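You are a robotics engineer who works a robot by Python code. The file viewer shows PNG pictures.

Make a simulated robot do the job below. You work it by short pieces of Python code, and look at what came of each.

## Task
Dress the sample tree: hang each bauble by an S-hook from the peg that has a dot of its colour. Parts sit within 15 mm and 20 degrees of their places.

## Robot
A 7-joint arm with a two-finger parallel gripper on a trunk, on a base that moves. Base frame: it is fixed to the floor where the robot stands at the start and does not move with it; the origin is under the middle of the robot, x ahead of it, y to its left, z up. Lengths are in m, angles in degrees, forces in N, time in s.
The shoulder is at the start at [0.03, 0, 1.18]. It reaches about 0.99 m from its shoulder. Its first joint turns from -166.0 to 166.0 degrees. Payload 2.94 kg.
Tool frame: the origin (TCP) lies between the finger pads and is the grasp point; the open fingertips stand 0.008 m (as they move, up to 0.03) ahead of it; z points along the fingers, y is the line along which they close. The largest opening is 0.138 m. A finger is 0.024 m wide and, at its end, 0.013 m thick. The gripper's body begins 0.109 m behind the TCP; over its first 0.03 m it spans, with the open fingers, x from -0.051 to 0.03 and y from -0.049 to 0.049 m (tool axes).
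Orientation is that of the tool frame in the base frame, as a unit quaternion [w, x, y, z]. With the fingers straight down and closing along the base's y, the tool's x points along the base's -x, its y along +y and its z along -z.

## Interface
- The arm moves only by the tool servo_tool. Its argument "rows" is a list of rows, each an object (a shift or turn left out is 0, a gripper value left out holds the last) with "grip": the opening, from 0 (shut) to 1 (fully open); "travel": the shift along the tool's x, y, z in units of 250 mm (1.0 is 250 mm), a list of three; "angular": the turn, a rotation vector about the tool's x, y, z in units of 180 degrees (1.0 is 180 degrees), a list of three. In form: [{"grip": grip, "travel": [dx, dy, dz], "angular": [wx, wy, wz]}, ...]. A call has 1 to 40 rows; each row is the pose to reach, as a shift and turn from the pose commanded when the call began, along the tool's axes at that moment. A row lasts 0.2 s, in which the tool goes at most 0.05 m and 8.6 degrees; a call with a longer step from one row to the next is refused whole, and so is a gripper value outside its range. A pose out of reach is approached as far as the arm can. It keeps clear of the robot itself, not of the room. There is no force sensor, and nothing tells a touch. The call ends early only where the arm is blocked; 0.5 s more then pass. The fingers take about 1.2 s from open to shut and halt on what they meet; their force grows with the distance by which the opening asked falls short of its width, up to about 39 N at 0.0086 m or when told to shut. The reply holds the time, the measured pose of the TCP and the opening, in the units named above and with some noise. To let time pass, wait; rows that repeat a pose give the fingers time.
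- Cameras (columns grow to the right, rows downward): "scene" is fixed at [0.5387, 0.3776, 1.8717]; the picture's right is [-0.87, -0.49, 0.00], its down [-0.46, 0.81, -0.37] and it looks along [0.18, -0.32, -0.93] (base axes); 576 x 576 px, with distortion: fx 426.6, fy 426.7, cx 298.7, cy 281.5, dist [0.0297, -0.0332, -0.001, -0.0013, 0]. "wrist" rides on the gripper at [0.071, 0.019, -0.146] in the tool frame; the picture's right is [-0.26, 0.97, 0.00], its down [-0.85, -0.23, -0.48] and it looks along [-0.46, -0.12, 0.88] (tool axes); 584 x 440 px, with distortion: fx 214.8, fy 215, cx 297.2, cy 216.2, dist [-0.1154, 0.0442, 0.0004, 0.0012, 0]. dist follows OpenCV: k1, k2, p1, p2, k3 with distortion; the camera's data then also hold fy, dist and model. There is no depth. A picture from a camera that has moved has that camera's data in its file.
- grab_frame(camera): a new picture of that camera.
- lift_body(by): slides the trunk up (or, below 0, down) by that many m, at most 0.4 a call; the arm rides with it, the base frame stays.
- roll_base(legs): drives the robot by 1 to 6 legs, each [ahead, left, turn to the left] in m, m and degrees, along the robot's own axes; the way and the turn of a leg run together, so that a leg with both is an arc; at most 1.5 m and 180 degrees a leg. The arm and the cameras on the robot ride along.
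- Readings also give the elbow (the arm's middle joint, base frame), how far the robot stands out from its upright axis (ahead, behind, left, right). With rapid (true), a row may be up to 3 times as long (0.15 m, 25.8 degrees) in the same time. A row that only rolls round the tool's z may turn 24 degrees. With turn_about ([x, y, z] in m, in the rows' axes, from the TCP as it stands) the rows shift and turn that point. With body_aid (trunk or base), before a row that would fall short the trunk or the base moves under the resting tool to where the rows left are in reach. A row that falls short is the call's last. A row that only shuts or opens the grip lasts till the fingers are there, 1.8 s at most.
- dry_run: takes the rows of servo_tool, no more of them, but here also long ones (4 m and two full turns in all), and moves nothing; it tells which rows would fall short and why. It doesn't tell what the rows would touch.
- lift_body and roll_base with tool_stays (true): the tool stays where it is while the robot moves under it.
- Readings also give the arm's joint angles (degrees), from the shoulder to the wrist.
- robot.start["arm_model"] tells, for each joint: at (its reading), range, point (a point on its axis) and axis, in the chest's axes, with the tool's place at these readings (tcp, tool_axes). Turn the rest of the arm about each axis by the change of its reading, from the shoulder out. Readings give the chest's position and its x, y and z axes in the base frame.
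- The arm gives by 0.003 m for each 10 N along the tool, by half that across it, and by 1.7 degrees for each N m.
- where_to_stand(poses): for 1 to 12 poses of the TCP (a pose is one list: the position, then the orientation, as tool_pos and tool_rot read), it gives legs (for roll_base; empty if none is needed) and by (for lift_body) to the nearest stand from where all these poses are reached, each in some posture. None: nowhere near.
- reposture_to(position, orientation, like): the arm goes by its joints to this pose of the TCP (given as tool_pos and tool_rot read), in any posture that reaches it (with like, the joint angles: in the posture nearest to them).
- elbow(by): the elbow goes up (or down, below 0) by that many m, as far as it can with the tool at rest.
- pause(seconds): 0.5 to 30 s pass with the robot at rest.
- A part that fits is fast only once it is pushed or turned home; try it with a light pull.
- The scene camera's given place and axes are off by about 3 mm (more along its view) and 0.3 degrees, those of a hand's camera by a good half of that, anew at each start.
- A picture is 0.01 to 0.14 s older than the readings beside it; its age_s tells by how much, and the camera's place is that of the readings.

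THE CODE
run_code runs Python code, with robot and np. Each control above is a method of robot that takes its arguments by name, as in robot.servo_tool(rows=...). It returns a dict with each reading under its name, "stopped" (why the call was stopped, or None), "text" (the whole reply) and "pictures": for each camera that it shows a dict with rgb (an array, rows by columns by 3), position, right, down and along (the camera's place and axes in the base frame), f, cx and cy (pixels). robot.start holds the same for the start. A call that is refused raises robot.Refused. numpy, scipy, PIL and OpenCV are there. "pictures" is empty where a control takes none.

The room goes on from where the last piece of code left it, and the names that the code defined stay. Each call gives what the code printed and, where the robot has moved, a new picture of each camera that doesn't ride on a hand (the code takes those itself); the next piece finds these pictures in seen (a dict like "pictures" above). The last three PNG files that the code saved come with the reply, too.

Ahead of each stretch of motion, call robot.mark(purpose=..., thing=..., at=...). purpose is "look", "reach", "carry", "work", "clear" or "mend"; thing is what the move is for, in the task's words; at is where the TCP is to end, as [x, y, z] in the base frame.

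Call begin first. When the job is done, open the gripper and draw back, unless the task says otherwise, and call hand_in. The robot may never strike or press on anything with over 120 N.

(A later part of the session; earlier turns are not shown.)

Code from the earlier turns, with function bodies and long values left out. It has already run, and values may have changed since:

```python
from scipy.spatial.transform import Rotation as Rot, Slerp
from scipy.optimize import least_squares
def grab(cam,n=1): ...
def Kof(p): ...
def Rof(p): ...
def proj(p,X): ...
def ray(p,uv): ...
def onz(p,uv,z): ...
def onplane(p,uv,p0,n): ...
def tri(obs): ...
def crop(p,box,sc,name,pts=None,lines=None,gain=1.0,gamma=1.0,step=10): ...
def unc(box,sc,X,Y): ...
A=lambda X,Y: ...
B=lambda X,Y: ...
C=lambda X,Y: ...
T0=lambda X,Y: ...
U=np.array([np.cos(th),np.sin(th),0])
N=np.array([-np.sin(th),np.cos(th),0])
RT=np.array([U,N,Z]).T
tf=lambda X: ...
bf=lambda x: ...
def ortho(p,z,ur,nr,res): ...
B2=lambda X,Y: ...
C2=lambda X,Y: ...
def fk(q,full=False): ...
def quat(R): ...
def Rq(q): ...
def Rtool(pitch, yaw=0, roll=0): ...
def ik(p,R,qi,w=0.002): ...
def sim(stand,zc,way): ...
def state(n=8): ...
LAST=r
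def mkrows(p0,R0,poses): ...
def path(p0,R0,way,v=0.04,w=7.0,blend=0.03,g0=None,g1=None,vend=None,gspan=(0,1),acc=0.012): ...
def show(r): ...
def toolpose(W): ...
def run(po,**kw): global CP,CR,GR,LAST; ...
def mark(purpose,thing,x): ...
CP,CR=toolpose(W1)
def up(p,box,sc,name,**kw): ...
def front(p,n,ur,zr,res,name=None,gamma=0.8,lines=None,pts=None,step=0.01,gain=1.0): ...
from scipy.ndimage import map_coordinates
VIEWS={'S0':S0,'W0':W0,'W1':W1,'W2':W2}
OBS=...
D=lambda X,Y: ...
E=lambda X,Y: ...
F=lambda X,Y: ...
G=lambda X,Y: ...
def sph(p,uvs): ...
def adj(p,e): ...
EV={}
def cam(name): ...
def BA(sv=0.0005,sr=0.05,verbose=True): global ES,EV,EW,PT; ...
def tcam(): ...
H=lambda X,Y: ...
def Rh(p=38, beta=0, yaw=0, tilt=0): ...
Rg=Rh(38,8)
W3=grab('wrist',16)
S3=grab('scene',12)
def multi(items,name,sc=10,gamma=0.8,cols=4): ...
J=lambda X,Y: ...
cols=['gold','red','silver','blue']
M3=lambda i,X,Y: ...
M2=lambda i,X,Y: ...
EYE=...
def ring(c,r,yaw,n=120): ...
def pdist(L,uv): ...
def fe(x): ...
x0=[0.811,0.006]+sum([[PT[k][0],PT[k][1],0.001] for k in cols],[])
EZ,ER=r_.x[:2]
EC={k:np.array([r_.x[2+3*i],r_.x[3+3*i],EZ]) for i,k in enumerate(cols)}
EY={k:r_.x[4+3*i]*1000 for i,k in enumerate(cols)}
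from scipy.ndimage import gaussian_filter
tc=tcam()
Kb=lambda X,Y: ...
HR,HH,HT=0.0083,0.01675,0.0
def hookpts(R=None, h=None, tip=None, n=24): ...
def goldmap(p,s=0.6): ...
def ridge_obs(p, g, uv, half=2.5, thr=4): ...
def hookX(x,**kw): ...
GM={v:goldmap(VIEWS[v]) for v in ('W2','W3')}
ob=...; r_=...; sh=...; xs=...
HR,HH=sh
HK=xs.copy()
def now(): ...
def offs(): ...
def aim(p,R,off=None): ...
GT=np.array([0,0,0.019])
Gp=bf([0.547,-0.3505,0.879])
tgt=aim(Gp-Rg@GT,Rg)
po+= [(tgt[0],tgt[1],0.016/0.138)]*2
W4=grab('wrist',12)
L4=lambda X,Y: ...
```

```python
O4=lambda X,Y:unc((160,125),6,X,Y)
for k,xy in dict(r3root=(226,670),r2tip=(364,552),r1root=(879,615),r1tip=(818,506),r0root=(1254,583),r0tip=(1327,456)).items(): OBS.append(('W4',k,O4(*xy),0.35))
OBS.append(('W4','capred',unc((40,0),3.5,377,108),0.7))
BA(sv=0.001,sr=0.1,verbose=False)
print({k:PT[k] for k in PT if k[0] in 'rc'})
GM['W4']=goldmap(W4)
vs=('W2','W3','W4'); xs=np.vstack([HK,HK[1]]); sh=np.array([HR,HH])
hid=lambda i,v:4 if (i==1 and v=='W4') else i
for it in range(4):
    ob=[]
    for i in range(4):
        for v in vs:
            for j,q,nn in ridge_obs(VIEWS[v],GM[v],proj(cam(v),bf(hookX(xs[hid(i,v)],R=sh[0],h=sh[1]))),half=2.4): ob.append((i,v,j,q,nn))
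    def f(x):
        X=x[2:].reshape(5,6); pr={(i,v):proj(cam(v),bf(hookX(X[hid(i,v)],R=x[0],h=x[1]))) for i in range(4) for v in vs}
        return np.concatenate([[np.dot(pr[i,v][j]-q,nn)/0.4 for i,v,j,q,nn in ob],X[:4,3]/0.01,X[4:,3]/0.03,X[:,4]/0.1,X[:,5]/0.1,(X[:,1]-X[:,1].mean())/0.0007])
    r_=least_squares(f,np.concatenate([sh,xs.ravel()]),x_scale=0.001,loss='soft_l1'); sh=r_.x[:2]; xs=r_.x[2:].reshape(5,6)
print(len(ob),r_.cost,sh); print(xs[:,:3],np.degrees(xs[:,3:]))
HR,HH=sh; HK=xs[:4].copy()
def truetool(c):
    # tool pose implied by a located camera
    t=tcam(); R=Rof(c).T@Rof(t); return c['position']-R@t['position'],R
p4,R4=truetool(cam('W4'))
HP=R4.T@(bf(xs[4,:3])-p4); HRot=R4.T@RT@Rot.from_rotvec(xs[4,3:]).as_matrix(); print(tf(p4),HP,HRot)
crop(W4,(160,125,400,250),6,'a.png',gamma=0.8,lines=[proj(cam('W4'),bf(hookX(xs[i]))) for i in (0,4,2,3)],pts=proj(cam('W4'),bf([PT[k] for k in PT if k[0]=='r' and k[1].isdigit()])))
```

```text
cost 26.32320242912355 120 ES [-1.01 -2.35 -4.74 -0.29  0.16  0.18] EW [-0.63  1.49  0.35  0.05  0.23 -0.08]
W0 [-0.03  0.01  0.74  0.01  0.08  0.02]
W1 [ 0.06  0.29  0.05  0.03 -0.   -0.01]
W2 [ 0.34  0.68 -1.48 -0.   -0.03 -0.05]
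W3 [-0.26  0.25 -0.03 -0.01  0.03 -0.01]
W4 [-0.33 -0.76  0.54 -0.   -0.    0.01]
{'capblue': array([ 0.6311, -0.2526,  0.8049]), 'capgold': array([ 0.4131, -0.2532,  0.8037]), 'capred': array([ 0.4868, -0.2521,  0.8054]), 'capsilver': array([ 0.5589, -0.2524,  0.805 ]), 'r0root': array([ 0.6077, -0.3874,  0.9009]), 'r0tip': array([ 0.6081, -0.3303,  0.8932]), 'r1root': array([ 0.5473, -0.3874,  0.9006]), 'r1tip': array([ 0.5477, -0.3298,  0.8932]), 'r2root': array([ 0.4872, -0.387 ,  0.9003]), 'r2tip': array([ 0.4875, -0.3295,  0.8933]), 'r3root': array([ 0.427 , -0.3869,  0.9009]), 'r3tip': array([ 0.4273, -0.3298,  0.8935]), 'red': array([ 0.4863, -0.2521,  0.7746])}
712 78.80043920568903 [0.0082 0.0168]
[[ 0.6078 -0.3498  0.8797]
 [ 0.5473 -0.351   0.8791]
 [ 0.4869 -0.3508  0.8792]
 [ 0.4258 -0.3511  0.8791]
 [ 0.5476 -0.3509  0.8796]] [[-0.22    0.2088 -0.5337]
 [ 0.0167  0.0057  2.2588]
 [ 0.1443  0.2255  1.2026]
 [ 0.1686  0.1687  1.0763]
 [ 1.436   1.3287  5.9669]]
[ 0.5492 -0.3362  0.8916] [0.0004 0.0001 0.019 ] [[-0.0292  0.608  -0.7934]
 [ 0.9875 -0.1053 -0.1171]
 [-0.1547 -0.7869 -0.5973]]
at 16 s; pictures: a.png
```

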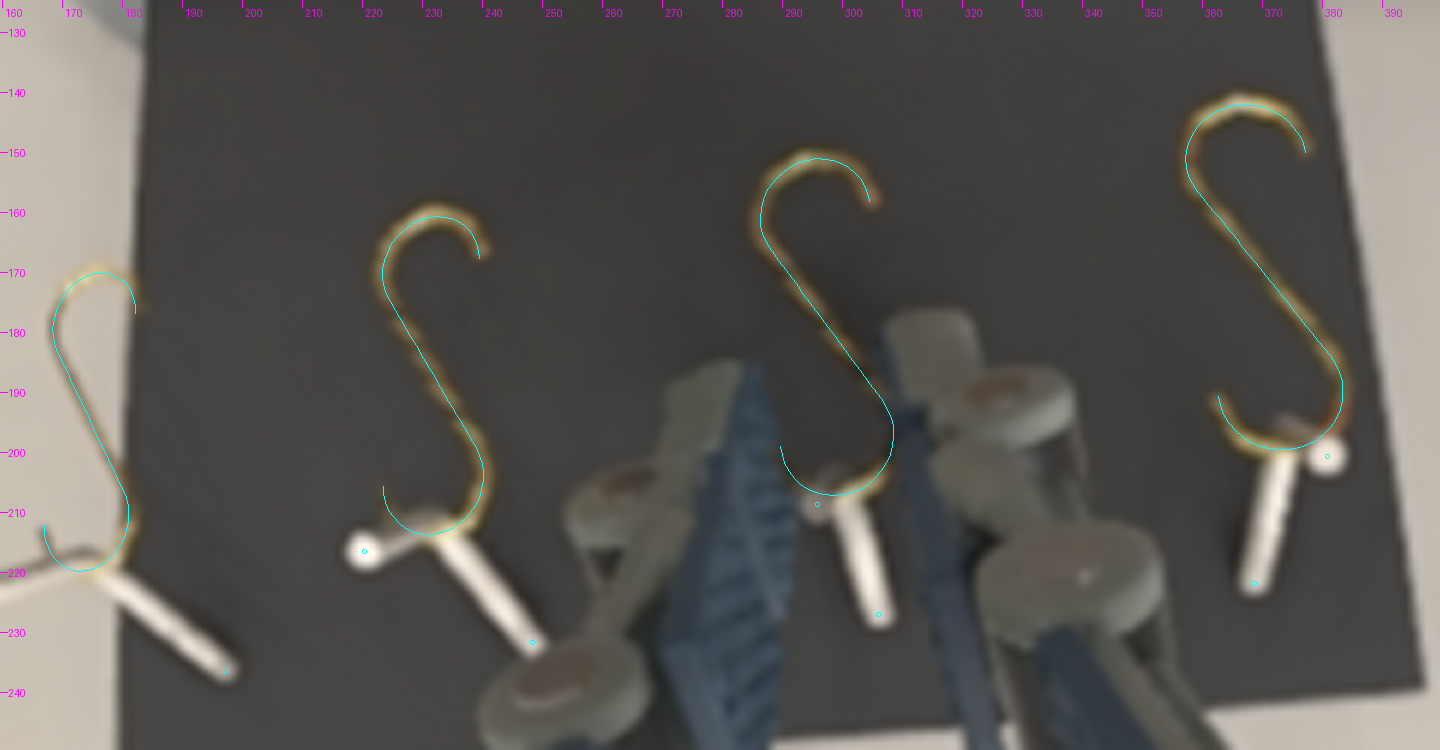

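```python
def boxpts(x,y,z,n=5):
    g=np.array(np.meshgrid(np.linspace(*x,n),np.linspace(*y,n),np.linspace(*z,n))).reshape(3,-1).T; return g/1000
def handpts(w=18):
    h=w/2;L=[]
    for s in (1,-1):
        L+=[boxpts((-12,12),(s*h,s*(h+13)),(5,28)),boxpts((-14,14),(s*h,s*(h+28)),(-55,8)),boxpts((-13,13),(s*h,s*48),(-109,-55))]
    L+=[boxpts((-51,30),(-52,52),(-190,-109)),boxpts((46,96),(-6,44),(-171,-135)),boxpts((-45,45),(-45,45),(-320,-190))]
    return np.vstack(L)
def clearance(poses,balls,w=18):
    hp=handpts(w); out={}
    def upd(k,d): out[k]=round(min(out.get(k,9),float(d)),4)
    for p,R,g in poses:
        X=tf(p+hp@R.T)
        for k in balls:
            upd(k,np.linalg.norm(X-PT[k],axis=1).min()-0.0245); upd(k+'eye',np.linalg.norm(X-EC[k],axis=1).min()-0.007)
        m=(X[:,1]>-0.19)
        upd('beads',(X[m,2]-0.795).min())
        for k,c,rr in (('rod',(0.59,0.052),0.005),('stack',(0.413,0.053),0.022)):
            upd(k,np.hypot(np.clip(np.hypot(X[:,0]-c[0],X[:,1]-c[1])-rr,0,None),np.clip(X[:,2]-0.895,0,None)).min())
        upd('board',(X[:,1]-np.where(X[:,0]>0.68,-0.374,-0.387)).min())
    return out
def LCt(): return HP+HRot@np.array([0,0,-2*HH])     # lower bow centre in the tool frame
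def Rhook(beta=0,tilt=0):
    # tool orientation that puts the held hook at turn beta about the wall normal
    return Rot.from_rotvec(U*np.radians(tilt)).as_matrix()@Rot.from_rotvec(N*np.radians(beta)).as_matrix()@RT@HRot.T
def ppath(piv,way,cur,**kw):
    """way: (pivot position in table frame, true tool R); cur: true tool pose now. Returns commanded poses"""
    p0,R0=cur; dp=p0-CP; dR=R0@CR.T
    po=path(p0+R0@piv,R0,[(bf(a),b) for a,b in way],**kw)
    true=[(a-b@piv,b,g) for a,b,g in po]
    return [(a-dp,dR.T@b,g) for a,b,g in true],true
BETA=45
def thread_Lc(k,du): return EC[k]+np.array([du,0,HR-0.0012])
cur=truetool(cam('W4')); lc0=tf(cur[0]+cur[1]@LCt()); print(lc0,tf(Rhook(0).T))
way=[(lc0+[0,0.003,0.0058],cur[1]),(lc0+[0,0.021,0.0135],cur[1]),(lc0+[-0.001,0.045,0.018],cur[1]),(thread_Lc('silver',-0.015)+[0,-0.008,0.014],Rhook(BETA-8)),(thread_Lc('silver',-0.014),Rhook(BETA))]
po1,tr1=ppath(LCt(),way[:3],cur,v=0.012,acc=0.004,blend=0.004)
po,tr=ppath(LCt(),way,cur,v=0.02,w=7.5,acc=0.002,vend=0.005,blend=[0.003,0.005,0.012,0.01])
for a,b,g in tr: print(tf(a+b@HP),tf(a+b@(HP+HRot@hookpts()[-1])))
print(clearance(tr,cols)); print(robot.dry_run(rows=mkrows(CP,CR,po))['text'])
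```

```text
[ 0.5467 -0.3501  0.8461] [[-0.0292  0.608  -0.7934]
 [ 0.9875 -0.1053 -0.1171]
 [-0.1547 -0.7869 -0.5973]]
[ 0.5476 -0.3504  0.8805] [ 0.5549 -0.3487  0.8468]
[ 0.5476 -0.3491  0.883 ] [ 0.5549 -0.3474  0.8493]
[ 0.5476 -0.3459  0.8862] [ 0.5549 -0.3442  0.8525]
[ 0.5476 -0.34    0.8887] [ 0.5549 -0.3384  0.855 ]
[ 0.5476 -0.3325  0.8919] [ 0.5549 -0.3309  0.8582]
[ 0.5473 -0.3229  0.8944] [ 0.5546 -0.3213  0.8607]
[ 0.547  -0.3114  0.8961] [ 0.5541 -0.3098  0.8624]
[ 0.5488 -0.3002  0.8936] [ 0.5536 -0.2988  0.8594]
[ 0.5518 -0.2928  0.8881] [ 0.5532 -0.2918  0.8536]
[ 0.555  -0.2847  0.8816] [ 0.5526 -0.284   0.8472]
[ 0.5583 -0.2758  0.8741] [ 0.5519 -0.2755  0.8401]
[ 0.5615 -0.267   0.866 ] [ 0.5511 -0.2669  0.8331]
[ 0.5642 -0.2598  0.8581] [ 0.5504 -0.2598  0.8265]
[ 0.5665 -0.2554  0.8497] [ 0.5505 -0.2554  0.8191]
[ 0.568  -0.2528  0.8441] [ 0.5505 -0.2528  0.8143]
[ 0.5685 -0.2519  0.8421] [ 0.5506 -0.2519  0.8126]
{'gold': 0.1262, 'goldeye': 0.1272, 'red': 0.0674, 'redeye': 0.0619, 'silver': 0.0188, 'silvereye': 0.0051, 'blue': 0.0301, 'blueeye': 0.0197, 'beads': 0.0093, 'rod': 0.0927, 'stack': 0.1846, 'board': 0.0219}
every row is in reach
at 16 s; pictures: scene
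```

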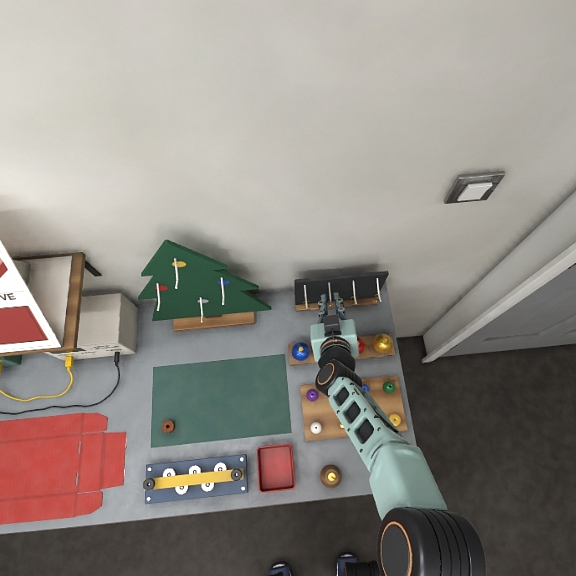

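```python
TILT=8
way=[(lc0+[0,0.003,0.0058],cur[1]),(lc0+[0,0.021,0.0135],cur[1]),(lc0+[-0.001,0.045,0.018],cur[1]),(thread_Lc('silver',-0.014)+[0,-0.008,0.016],Rhook(BETA-8,TILT)),(thread_Lc('silver',-0.013),Rhook(BETA,TILT))]
po,tr=ppath(LCt(),way,cur,v=0.02,w=7.5,acc=0.002,vend=0.004,blend=[0.003,0.005,0.012,0.01])
print(clearance(tr,cols)); d=robot.dry_run(rows=mkrows(CP,CR,po))['text']; print(d)
if d.startswith('every'):
    mark('carry','S-hook',tf(po[-1][0])); r=run(po)
    W5=grab('wrist',12); VIEWS['W5']=W5; S5=grab('scene',8); VIEWS['S5']=S5
    tc=tcam()
    crop(W5,(0,0,584,440),2,'a.png',step=50)
    crop(W5,(250,110,350,220),10,'b.png',gamma=0.8,lines=[proj(tc,HP+hookpts()@HRot.T),proj(cam('W5'),bf(ring(EC['silver'],ER,0)))])
    crop(S5,(300,320,360,380),15,'c.png')
```

```text
{'gold': 0.127, 'goldeye': 0.128, 'red': 0.0681, 'redeye': 0.0628, 'silver': 0.0188, 'silvereye': 0.0058, 'blue': 0.03, 'blueeye': 0.0193, 'beads': 0.0338, 'rod': 0.0998, 'stack': 0.186, 'board': 0.0219}
every row is in reach
t 19.5 stop None tcp [ 0.5796 -0.2391  0.8512] pitch 24.8 yaw 0.6 ytilt -52.3 w 0.018 q [-3.5, 66.5, 5.8, 98.1, 50.3, -58.4, -77.5]
  cam-derived tcp [ 0.5794 -0.2389  0.8504] cmd [ 0.5791 -0.2404  0.8513] rot err [0.18 0.1  0.  ]
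at 20 s; pictures: scene, a.png, b.png, c.png
```

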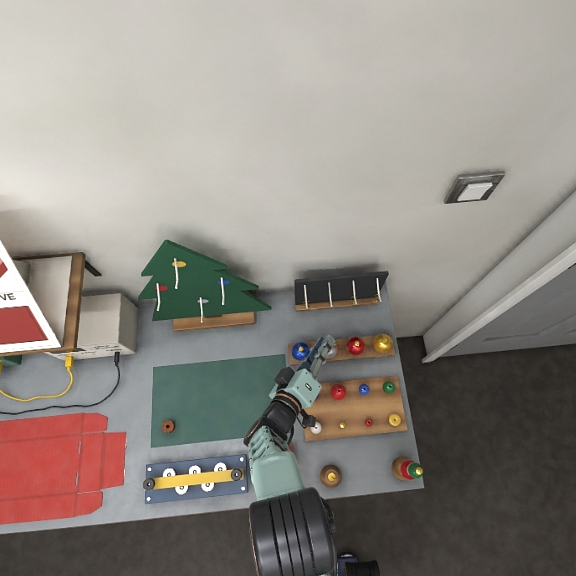

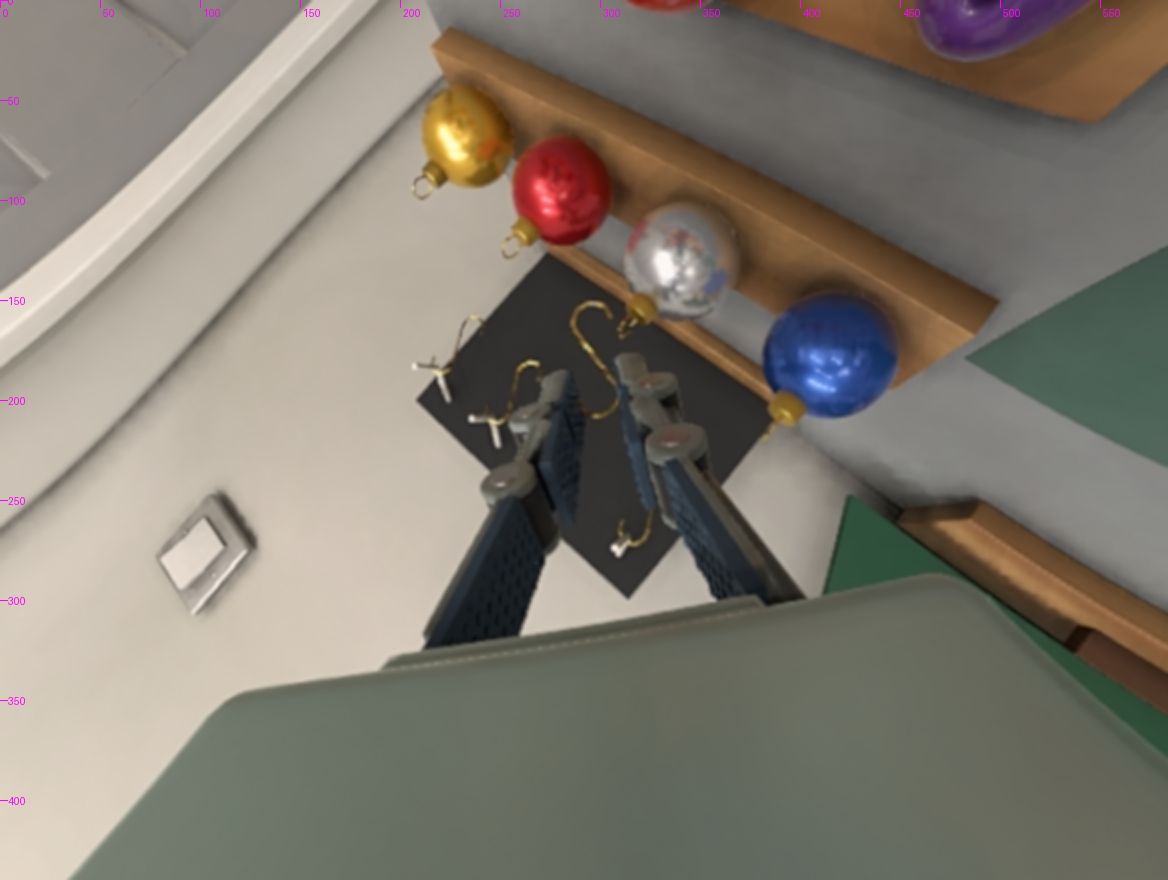

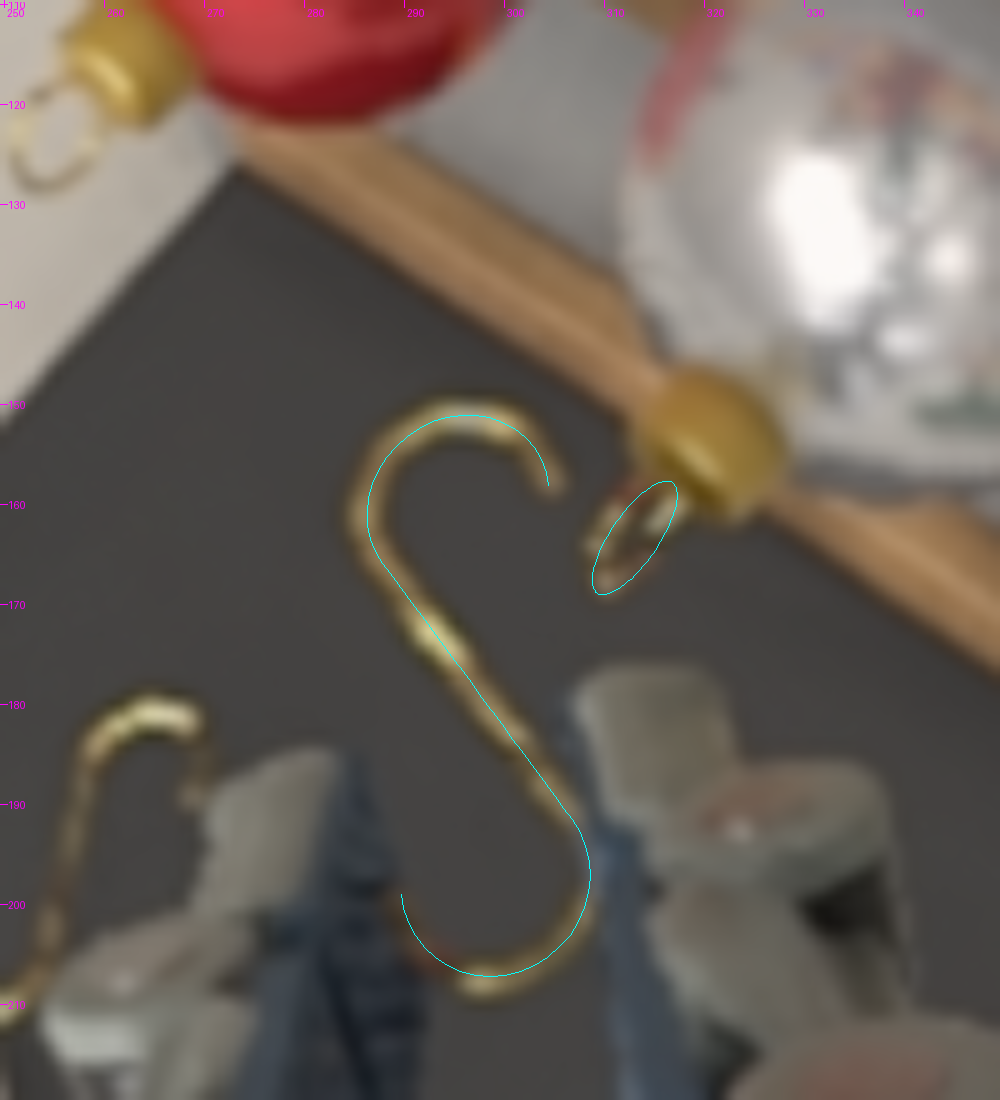

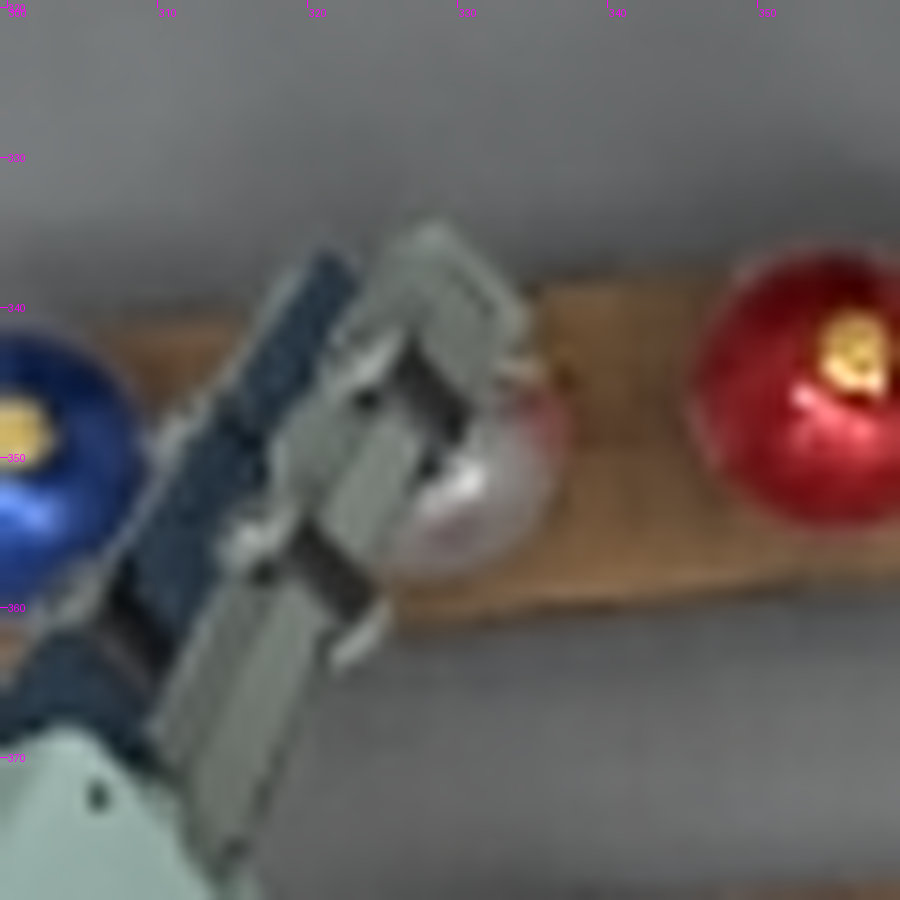

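```python
def silh(c,X,r,n=48):
    d=X-c['position']; L=np.linalg.norm(d); d/=L; a=np.cross(d,[0.3,0.2,1]); a/=np.linalg.norm(a); b=np.cross(d,a)
    t=np.linspace(0,2*np.pi,n,endpoint=False); s=r/L
    return proj(c,X-d*r*s+r*np.sqrt(1-s*s)*(np.outer(np.cos(t),a)+np.outer(np.sin(t),b)))
def edge_obs(p,uv,half=2.5,thr=10):
    a=p['rgb']; t=np.roll(uv,-1,0)-np.roll(uv,1,0); t/=np.linalg.norm(t,axis=1)[:,None]; nn=np.stack([-t[:,1],t[:,0]],1)
    o=np.linspace(-half,half,41); out=[]
    for i in range(len(uv)):
        if not(4<uv[i,0]<a.shape[1]-5 and 4<uv[i,1]<a.shape[0]-5): continue
        f=lambda oo:np.stack([map_coordinates(a[...,ch],[uv[i,1]+oo*nn[i,1],uv[i,0]+oo*nn[i,0]],order=1) for ch in range(3)],1)
        g=np.linalg.norm(f(o+0.7)-f(o-0.7),axis=1); j=g.argmax()
        if g[j]<thr*1.4 or j in(0,40): continue
        w=np.clip(g-0.7*g[j],0,None)*(np.abs(o-o[j])<1.2); out.append((i,uv[i]+nn[i]*(w@o)/w.sum(),nn[i]))
    return out
def ballfit(v,k,r0=0.0245):
    # centre pixel and angular radius of a ball in a view
    c=cam(v); X=bf(PT[k]); r=r0
    for it in range(3):
        ob=edge_obs(c,silh(c,X,r))
        if len(ob)<15: return None
        d=np.array([ray(c,q) for i,q,nn in ob]); x0=(X-c['position']); L=np.linalg.norm(x0); x0=x0/L/np.sqrt(1-(r/L)**2)
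        rr=least_squares(lambda x:(d@x-1)/(r/L)*c['f'],x0,loss='cauchy',f_scale=0.3); x=rr.x
        ang=np.arccos(1/np.linalg.norm(x)); X=c['position']+x/np.linalg.norm(x)*L; r=L*np.sin(ang)
    return proj(c,X)[0],ang,r,len(ob),np.median(np.abs(rr.fun))
for v in ('S0','W2','W5'):
    for k in cols:
        b=ballfit(v,k); print(v,k,b[0].round(2),(b[0]-proj(cam(v),bf(PT[k]))[0]).round(2),round(b[2],5),b[3],round(b[4],2))
        OBS[:]=[o for o in OBS if not(o[0]==v and o[1]==k)]; OBS.append((v,k,b[0],0.2 if k!='silver' else 0.3))
crop(W5,(195,35,455,280),5,'a.png',lines=[silh(cam('W5'),bf(PT[k]),0.0245) for k in cols]+[proj(cam('W5'),bf(ring(EC[k],ER,0))) for k in cols],pts=proj(cam('W5'),bf([PT[k] for k in PT if k[0]=='r' and k[1].isdigit()])))
```

```text
S0 gold [382.65 342.98] [0.2 0.1] 0.02474 39 0.25
S0 red [355.11 345.63] [-0.05 -0.01] 0.02343 46 0.09
S0 silver [327.73 348.14] [-0.03 -0.35] 0.02447 43 0.16
S0 blue [300.22 351.09] [-0.02  0.06] 0.02375 48 0.06
W2 gold [166.59 117.07] [-0.15 -0.07] 0.02414 44 0.31
W2 red [218.7  97.9] [ 0.   -0.27] 0.02401 44 0.18
W2 silver [276.49  78.37] [0.01 0.47] 0.02456 46 0.17
W2 blue [338.64  59.35] [-0.31  0.34] 0.02405 46 0.17
W5 gold [233.74  69.63] [-1.36 -1.33] 0.02434 40 0.22
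W5 red [280.58  96.17] [-0.31 -1.88] 0.02451 40 0.21
W5 silver [339.97 131.42] [ 0.12 -1.48] 0.02501 30 0.23
W5 blue [412.89 178.  ] [ 1.4  -1.58] 0.02466 38 0.18
at 20 s; pictures: a.png
```

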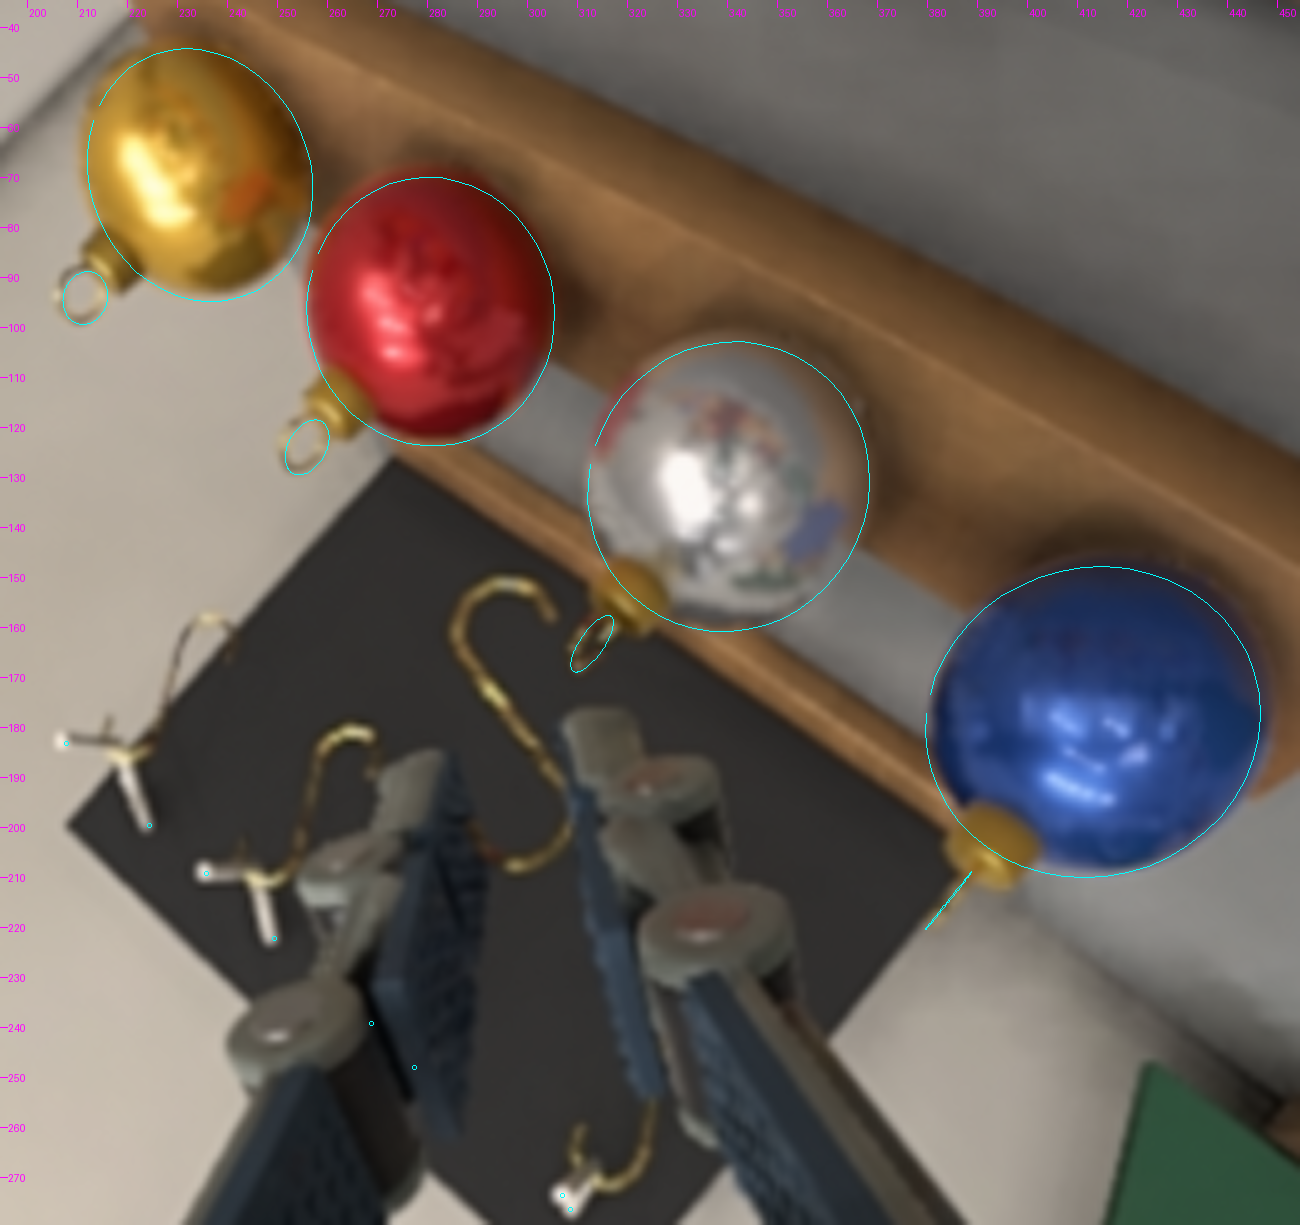

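```python
O5=lambda X,Y:unc((195,35),5,X,Y)
for k,xy in dict(r3tip=(61,741),r3root=(147,825),r2tip=(205,872),r2root=(271,937),r0tip=(561,1196)).items(): OBS.append(('W5',k,O5(*xy),0.35))
BA(sv=0.0015,sr=0.1,verbose=False)
for k in PT:
    if k in cols or k[0] in 'ct' or k.endswith('tip'): print(k,PT[k],[(o[0],(proj(cam(o[0]),bf(PT[k]))[0]-o[2]).round(1).tolist()) for o in OBS if o[1]==k])
BX5=[(200,80,228,108),(243,108,271,136),(299,148,327,176),(374,198,402,226)]
multi([(W5,BX5[i],dict(lines=[proj(cam('W5'),bf(ring(EC[k],ER,0)))])) for i,k in enumerate(cols)]+[(W5,BX5[i],{}) for i,k in enumerate(cols)],'b.png',sc=13)
for v,rd in (('W5',LAST),): print(tf(truetool(cam(v))[0]),tf(toolpose(VIEWS[v])[0]),tf(rd['tool_pos']))
```

```text
cost 30.127931728132264 138 ES [-1.21 -1.42 -4.39 -0.29  0.14  0.22] EW [-0.58  1.23  0.43 -0.04  0.24 -0.05]
W0 [0.23 0.13 1.1  0.03 0.05 0.02]
W1 [-0.07  0.52 -0.01  0.03  0.01  0.01]
W2 [ 0.21  0.88 -2.36 -0.03 -0.01  0.  ]
W3 [-0.53  0.06 -0.54 -0.01  0.03 -0.  ]
W4 [-0.62 -1.07  0.12  0.   -0.    0.01]
W5 [ 0.32  0.36  1.58 -0.03 -0.01 -0.06]
blue [ 0.6309 -0.252   0.7734] [('W0', [-0.1, -0.0]), ('W1', [0.1, 0.5]), ('S0', [0.0, -0.1]), ('W2', [0.1, -0.2]), ('W5', [-0.1, 0.0])]
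capblue [ 0.6311 -0.2518  0.8042] [('W2', [-0.1, 0.1]), ('S0', [-0.1, 0.1])]
capgold [ 0.4126 -0.2526  0.803 ] [('W3', [-0.0, 0.1]), ('W2', [0.1, -0.1])]
capred [ 0.4865 -0.2515  0.8046] [('W3', [-0.2, -0.5]), ('W2', [0.4, 0.1]), ('S0', [-0.1, -0.3]), ('W4', [-0.2, 0.3])]
capsilver [ 0.5587 -0.2516  0.8043] [('W3', [0.1, -0.1]), ('W2', [0.2, 0.0]), ('S0', [0.3, -0.1])]
gold [ 0.4133 -0.2511  0.7735] [('W0', [0.1, 0.1]), ('W1', [-0.1, -0.0]), ('S0', [-0.1, 0.0]), ('W2', [0.0, 0.2]), ('W5', [0.0, -0.2])]
r0tip [ 0.6078 -0.3294  0.8926] [('S0', [0.0, -0.0]), ('W0', [0.1, -0.1]), ('W1', [-0.0, 0.0]), ('W3', [-0.1, -0.0]), ('W4', [0.0, 0.0]), ('W5', [0.1, 0.0])]
r1tip [ 0.5476 -0.329   0.8925] [('S0', [0.3, -0.3]), ('W0', [0.4, -0.2]), ('W1', [-0.2, 0.2]), ('W2', [-0.1, 0.0]), ('W3', [0.2, 0.2]), ('W4', [-0.0, -0.2])]
r2tip [ 0.4873 -0.329   0.8926] [('S0', [0.0, -0.3]), ('W0', [0.4, -0.1]), ('W1', [-0.3, 0.3]), ('W3', [0.1, -0.0]), ('W4', [0.0, -0.2]), ('W5', [-0.2, 0.0])]
r3tip [ 0.4272 -0.3289  0.8929] [('S0', [0.1, -0.2]), ('W0', [0.2, -0.1]), ('W1', [-0.7, -0.5]), ('W2', [-0.2, -0.0]), ('W3', [0.0, 0.1]), ('W5', [0.3, 0.2])]
red [ 0.486  -0.2512  0.7736] [('W0', [0.0, -0.0]), ('W1', [0.2, 0.1]), ('S0', [0.1, 0.1]), ('W2', [-0.0, 0.0]), ('W5', [0.0, -0.0])]
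silver [ 0.5585 -0.2515  0.7736] [('W0', [-0.3, 0.1]), ('W1', [0.3, 0.3]), ('S0', [0.1, 0.2]), ('W2', [-0.0, -0.1]), ('W5', [-0.1, 0.1])]
tblue_root [ 0.7901 -0.3719  1.027 ] [('S0', [0.0, 0.1]), ('W0', [0.0, -0.1]), ('W1', [0.2, 0.2]), ('W2', [-0.0, -0.0])]
tblue_tip [ 0.7904 -0.3149  1.0193] [('S0', [0.0, 0.1]), ('W0', [-0.2, -0.2]), ('W1', [0.1, 0.3]), ('W2', [0.0, 0.0])]
tsil_root [ 0.8578 -0.3727  0.9196] [('S0', [0.1, -0.3]), ('W0', [0.0, -0.0]), ('W1', [-0.1, -0.2]), ('W2', [0.1, -0.0])]
tsil_tip [ 0.8582 -0.3152  0.9117] [('S0', [-0.1, -0.2]), ('W0', [-0.0, -0.3]), ('W1', [-0.0, -0.2]), ('W2', [0.0, 0.1])]
[ 0.5794 -0.2405  0.8503] [ 0.5794 -0.2389  0.8504] [ 0.5796 -0.2391  0.8512]
at 20 s; pictures: b.png
```

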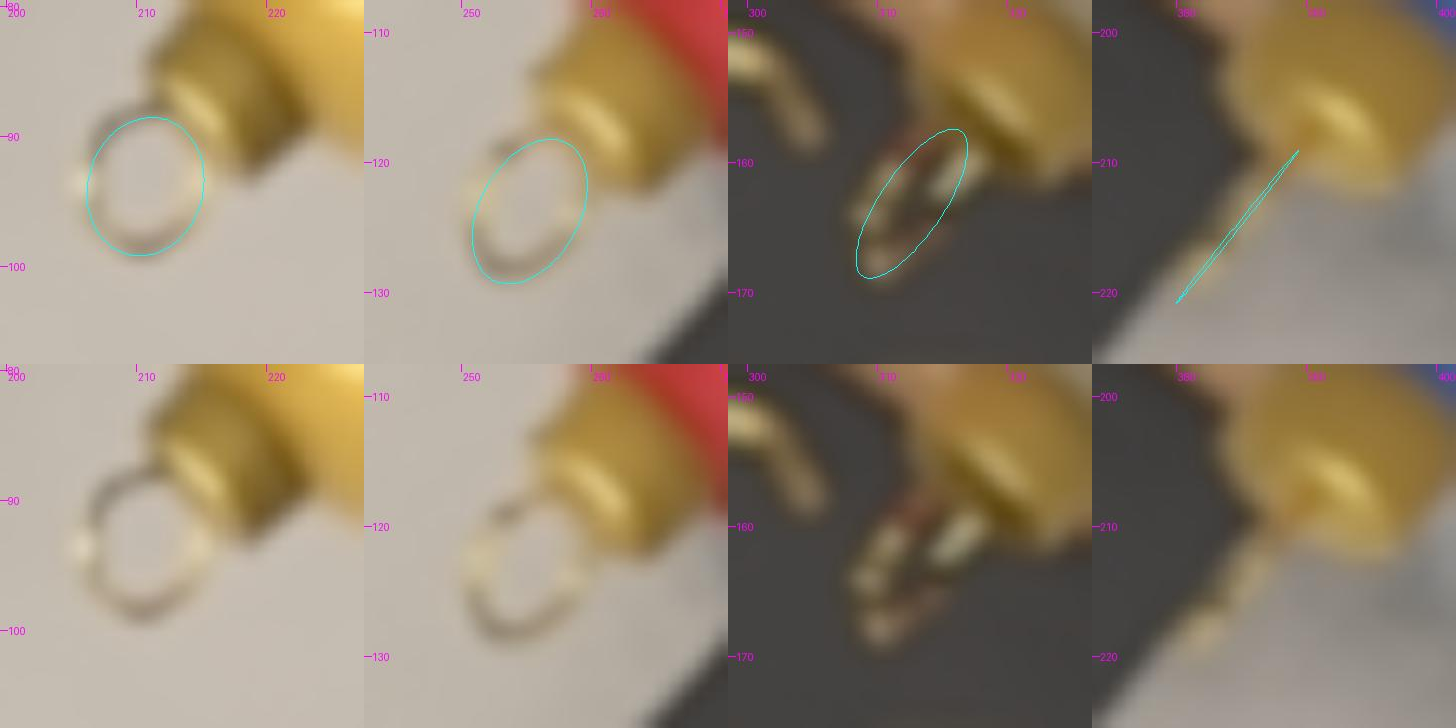

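```python
M5=lambda i,X,Y:unc(BX5[i],13,X-364*i,Y-364)
for i,(k,qs) in enumerate(dict(gold=[(140,478),(105,497),(88,545),(98,592),(140,613),(185,592),(203,545)],red=[(510,512),(482,550),(476,600),(505,635),(550,615),(580,570)],
   silver=[(925,505),(890,545),(868,580),(878,628),(920,595),(950,550),(975,522)],blue=[(1275,535),(1240,585),(1200,638)]).items()):
    EYE[k]+=[('W5',M5(i,*q)) for q in qs]
r_=least_squares(fe,x0,x_scale=0.001); print(r_.cost,r_.x)
EZ,ER=r_.x[:2]; EC={k:np.array([r_.x[2+3*i],r_.x[3+3*i],EZ]) for i,k in enumerate(cols)}; EY={k:r_.x[4+3*i]*1000 for i,k in enumerate(cols)}
# hooks on the rack and the held one (seen in W4 and W5)
GM['W5']=goldmap(W5); xs=np.vstack([HK,xs[4]]); sh=np.array([HR,HH])
def hk_obs():
    ob=[]
    for i in range(4):
        for v in ('W2','W3','W4','W5'):
            if v=='W5' and i!=1: continue
            vv='W4' if v=='W5' else v
            for j,q,nn in ridge_obs(VIEWS[v],GM[v],proj(cam(vv),bf(hookX(xs[hid(i,vv)],R=sh[0],h=sh[1]))),half=2.0): ob.append((i,vv,j,q,nn))
    return ob
for it in range(3):
    ob=hk_obs()
    r_=least_squares(f,np.concatenate([sh,xs.ravel()]),x_scale=0.001,loss='soft_l1'); sh=r_.x[:2]; xs=r_.x[2:].reshape(5,6)
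print(len(ob),r_.cost,sh); print(xs[:,:3],np.degrees(xs[:,3:]))
HR,HH=sh; HK=xs[:4].copy()
p4,R4=truetool(cam('W4')); HP=R4.T@(bf(xs[4,:3])-p4); HRot=R4.T@RT@Rot.from_rotvec(xs[4,3:]).as_matrix(); print(HP,HRot)
cur=truetool(cam('W5')); Hw=tf(cur[0]+(HP+hookpts()@HRot.T)@cur[1].T); print('tip-eye',Hw[-1]-EC['silver'],'Lc-eye',tf(cur[0]+cur[1]@LCt())-EC['silver'])
crop(W5,(275,140,335,215),14,'b.png',gamma=0.8,lines=[proj(tcam(),HP+hookpts()@HRot.T),proj(cam('W5'),bf(ring(EC['silver'],ER,EY['silver'])))])
crop(S5,(315,335,345,360),30,'c.png',lines=[proj(cam('S5'),bf(Hw)),proj(cam('S5'),bf(ring(EC['silver'],ER,EY['silver'])))])
```

```text
14.904847935999724 [ 0.8109  0.0056  0.4139 -0.2513  0.0008  0.4864 -0.2514 -0.0002  0.5587 -0.2515 -0.0023  0.6312 -0.2523 -0.0017]
777 78.83640250331098 [0.0082 0.0168]
[[ 0.6078 -0.3498  0.8787]
 [ 0.5471 -0.3506  0.8783]
 [ 0.4867 -0.3504  0.8784]
 [ 0.4255 -0.3508  0.8784]
 [ 0.5473 -0.3508  0.8786]] [[-0.1553  0.2397 -0.0399]
 [ 0.0105  0.0886  2.4711]
 [ 0.0609  0.3677  1.1556]
 [ 0.139   0.3026  1.0128]
 [ 1.1818  1.3068  5.5925]]
[0.0007 0.     0.0198] [[-0.0334  0.6112 -0.7908]
 [ 0.9882 -0.0984 -0.1177]
 [-0.1497 -0.7854 -0.6007]]
tip-eye [-0.0084  0.0009  0.0015] Lc-eye [-0.0141  0.0002  0.0073]
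at 20 s; pictures: b.png, c.png
```

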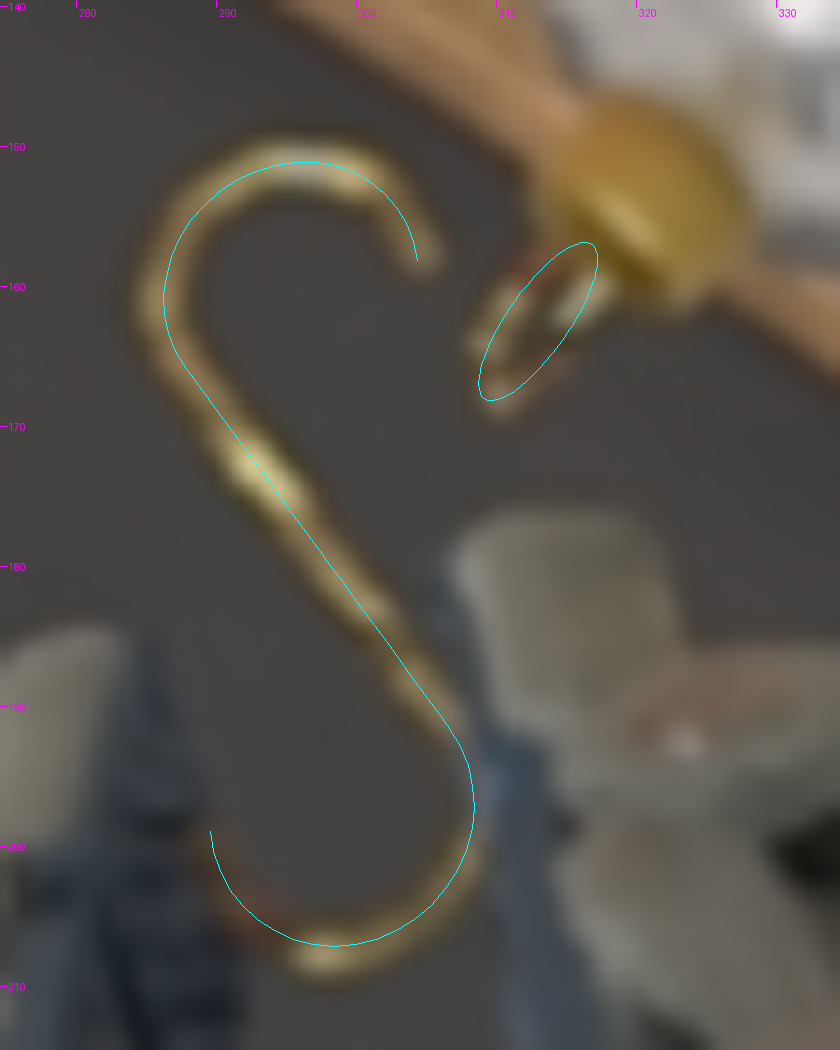

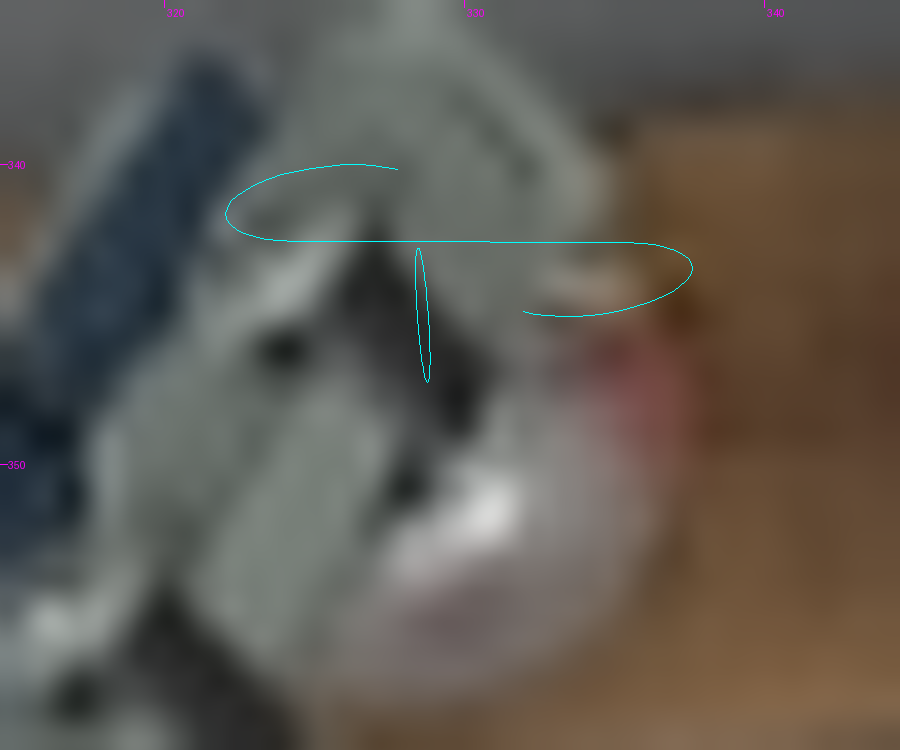

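```python
po,tr=ppath(LCt(),[(thread_Lc('silver',0.0005),cur[1])],cur,v=0.006,acc=0.003)
mark('work','S-hook into the silver bauble\'s eye',tf(po[-1][0])); r=run(po)
W6=grab('wrist',12); VIEWS['W6']=W6; EV['W6']=EV['W5'].copy()
crop(W6,(265,125,335,200),14,'a.png',gamma=0.8)
crop(W6,(195,35,455,280),4,'b.png',lines=[silh(cam('W6'),bf(PT[k]),0.0245) for k in cols]+[proj(cam('W6'),bf(ring(EC[k],ER,0))) for k in cols]+[proj(tcam(),HP+hookpts()@HRot.T)])
```

```text
t 20.7 stop None tcp [ 0.5946 -0.2394  0.8499] pitch 24.8 yaw 0.6 ytilt -52.3 w 0.018 q [-4.8, 66.9, 6.3, 97.3, 52.1, -58.9, -78.3]
  cam-derived tcp [ 0.5934 -0.2399  0.8513] cmd [ 0.5937 -0.2406  0.851 ] rot err [ 0.09  0.08 -0.03]
at 21 s; pictures: scene, a.png, b.png
```

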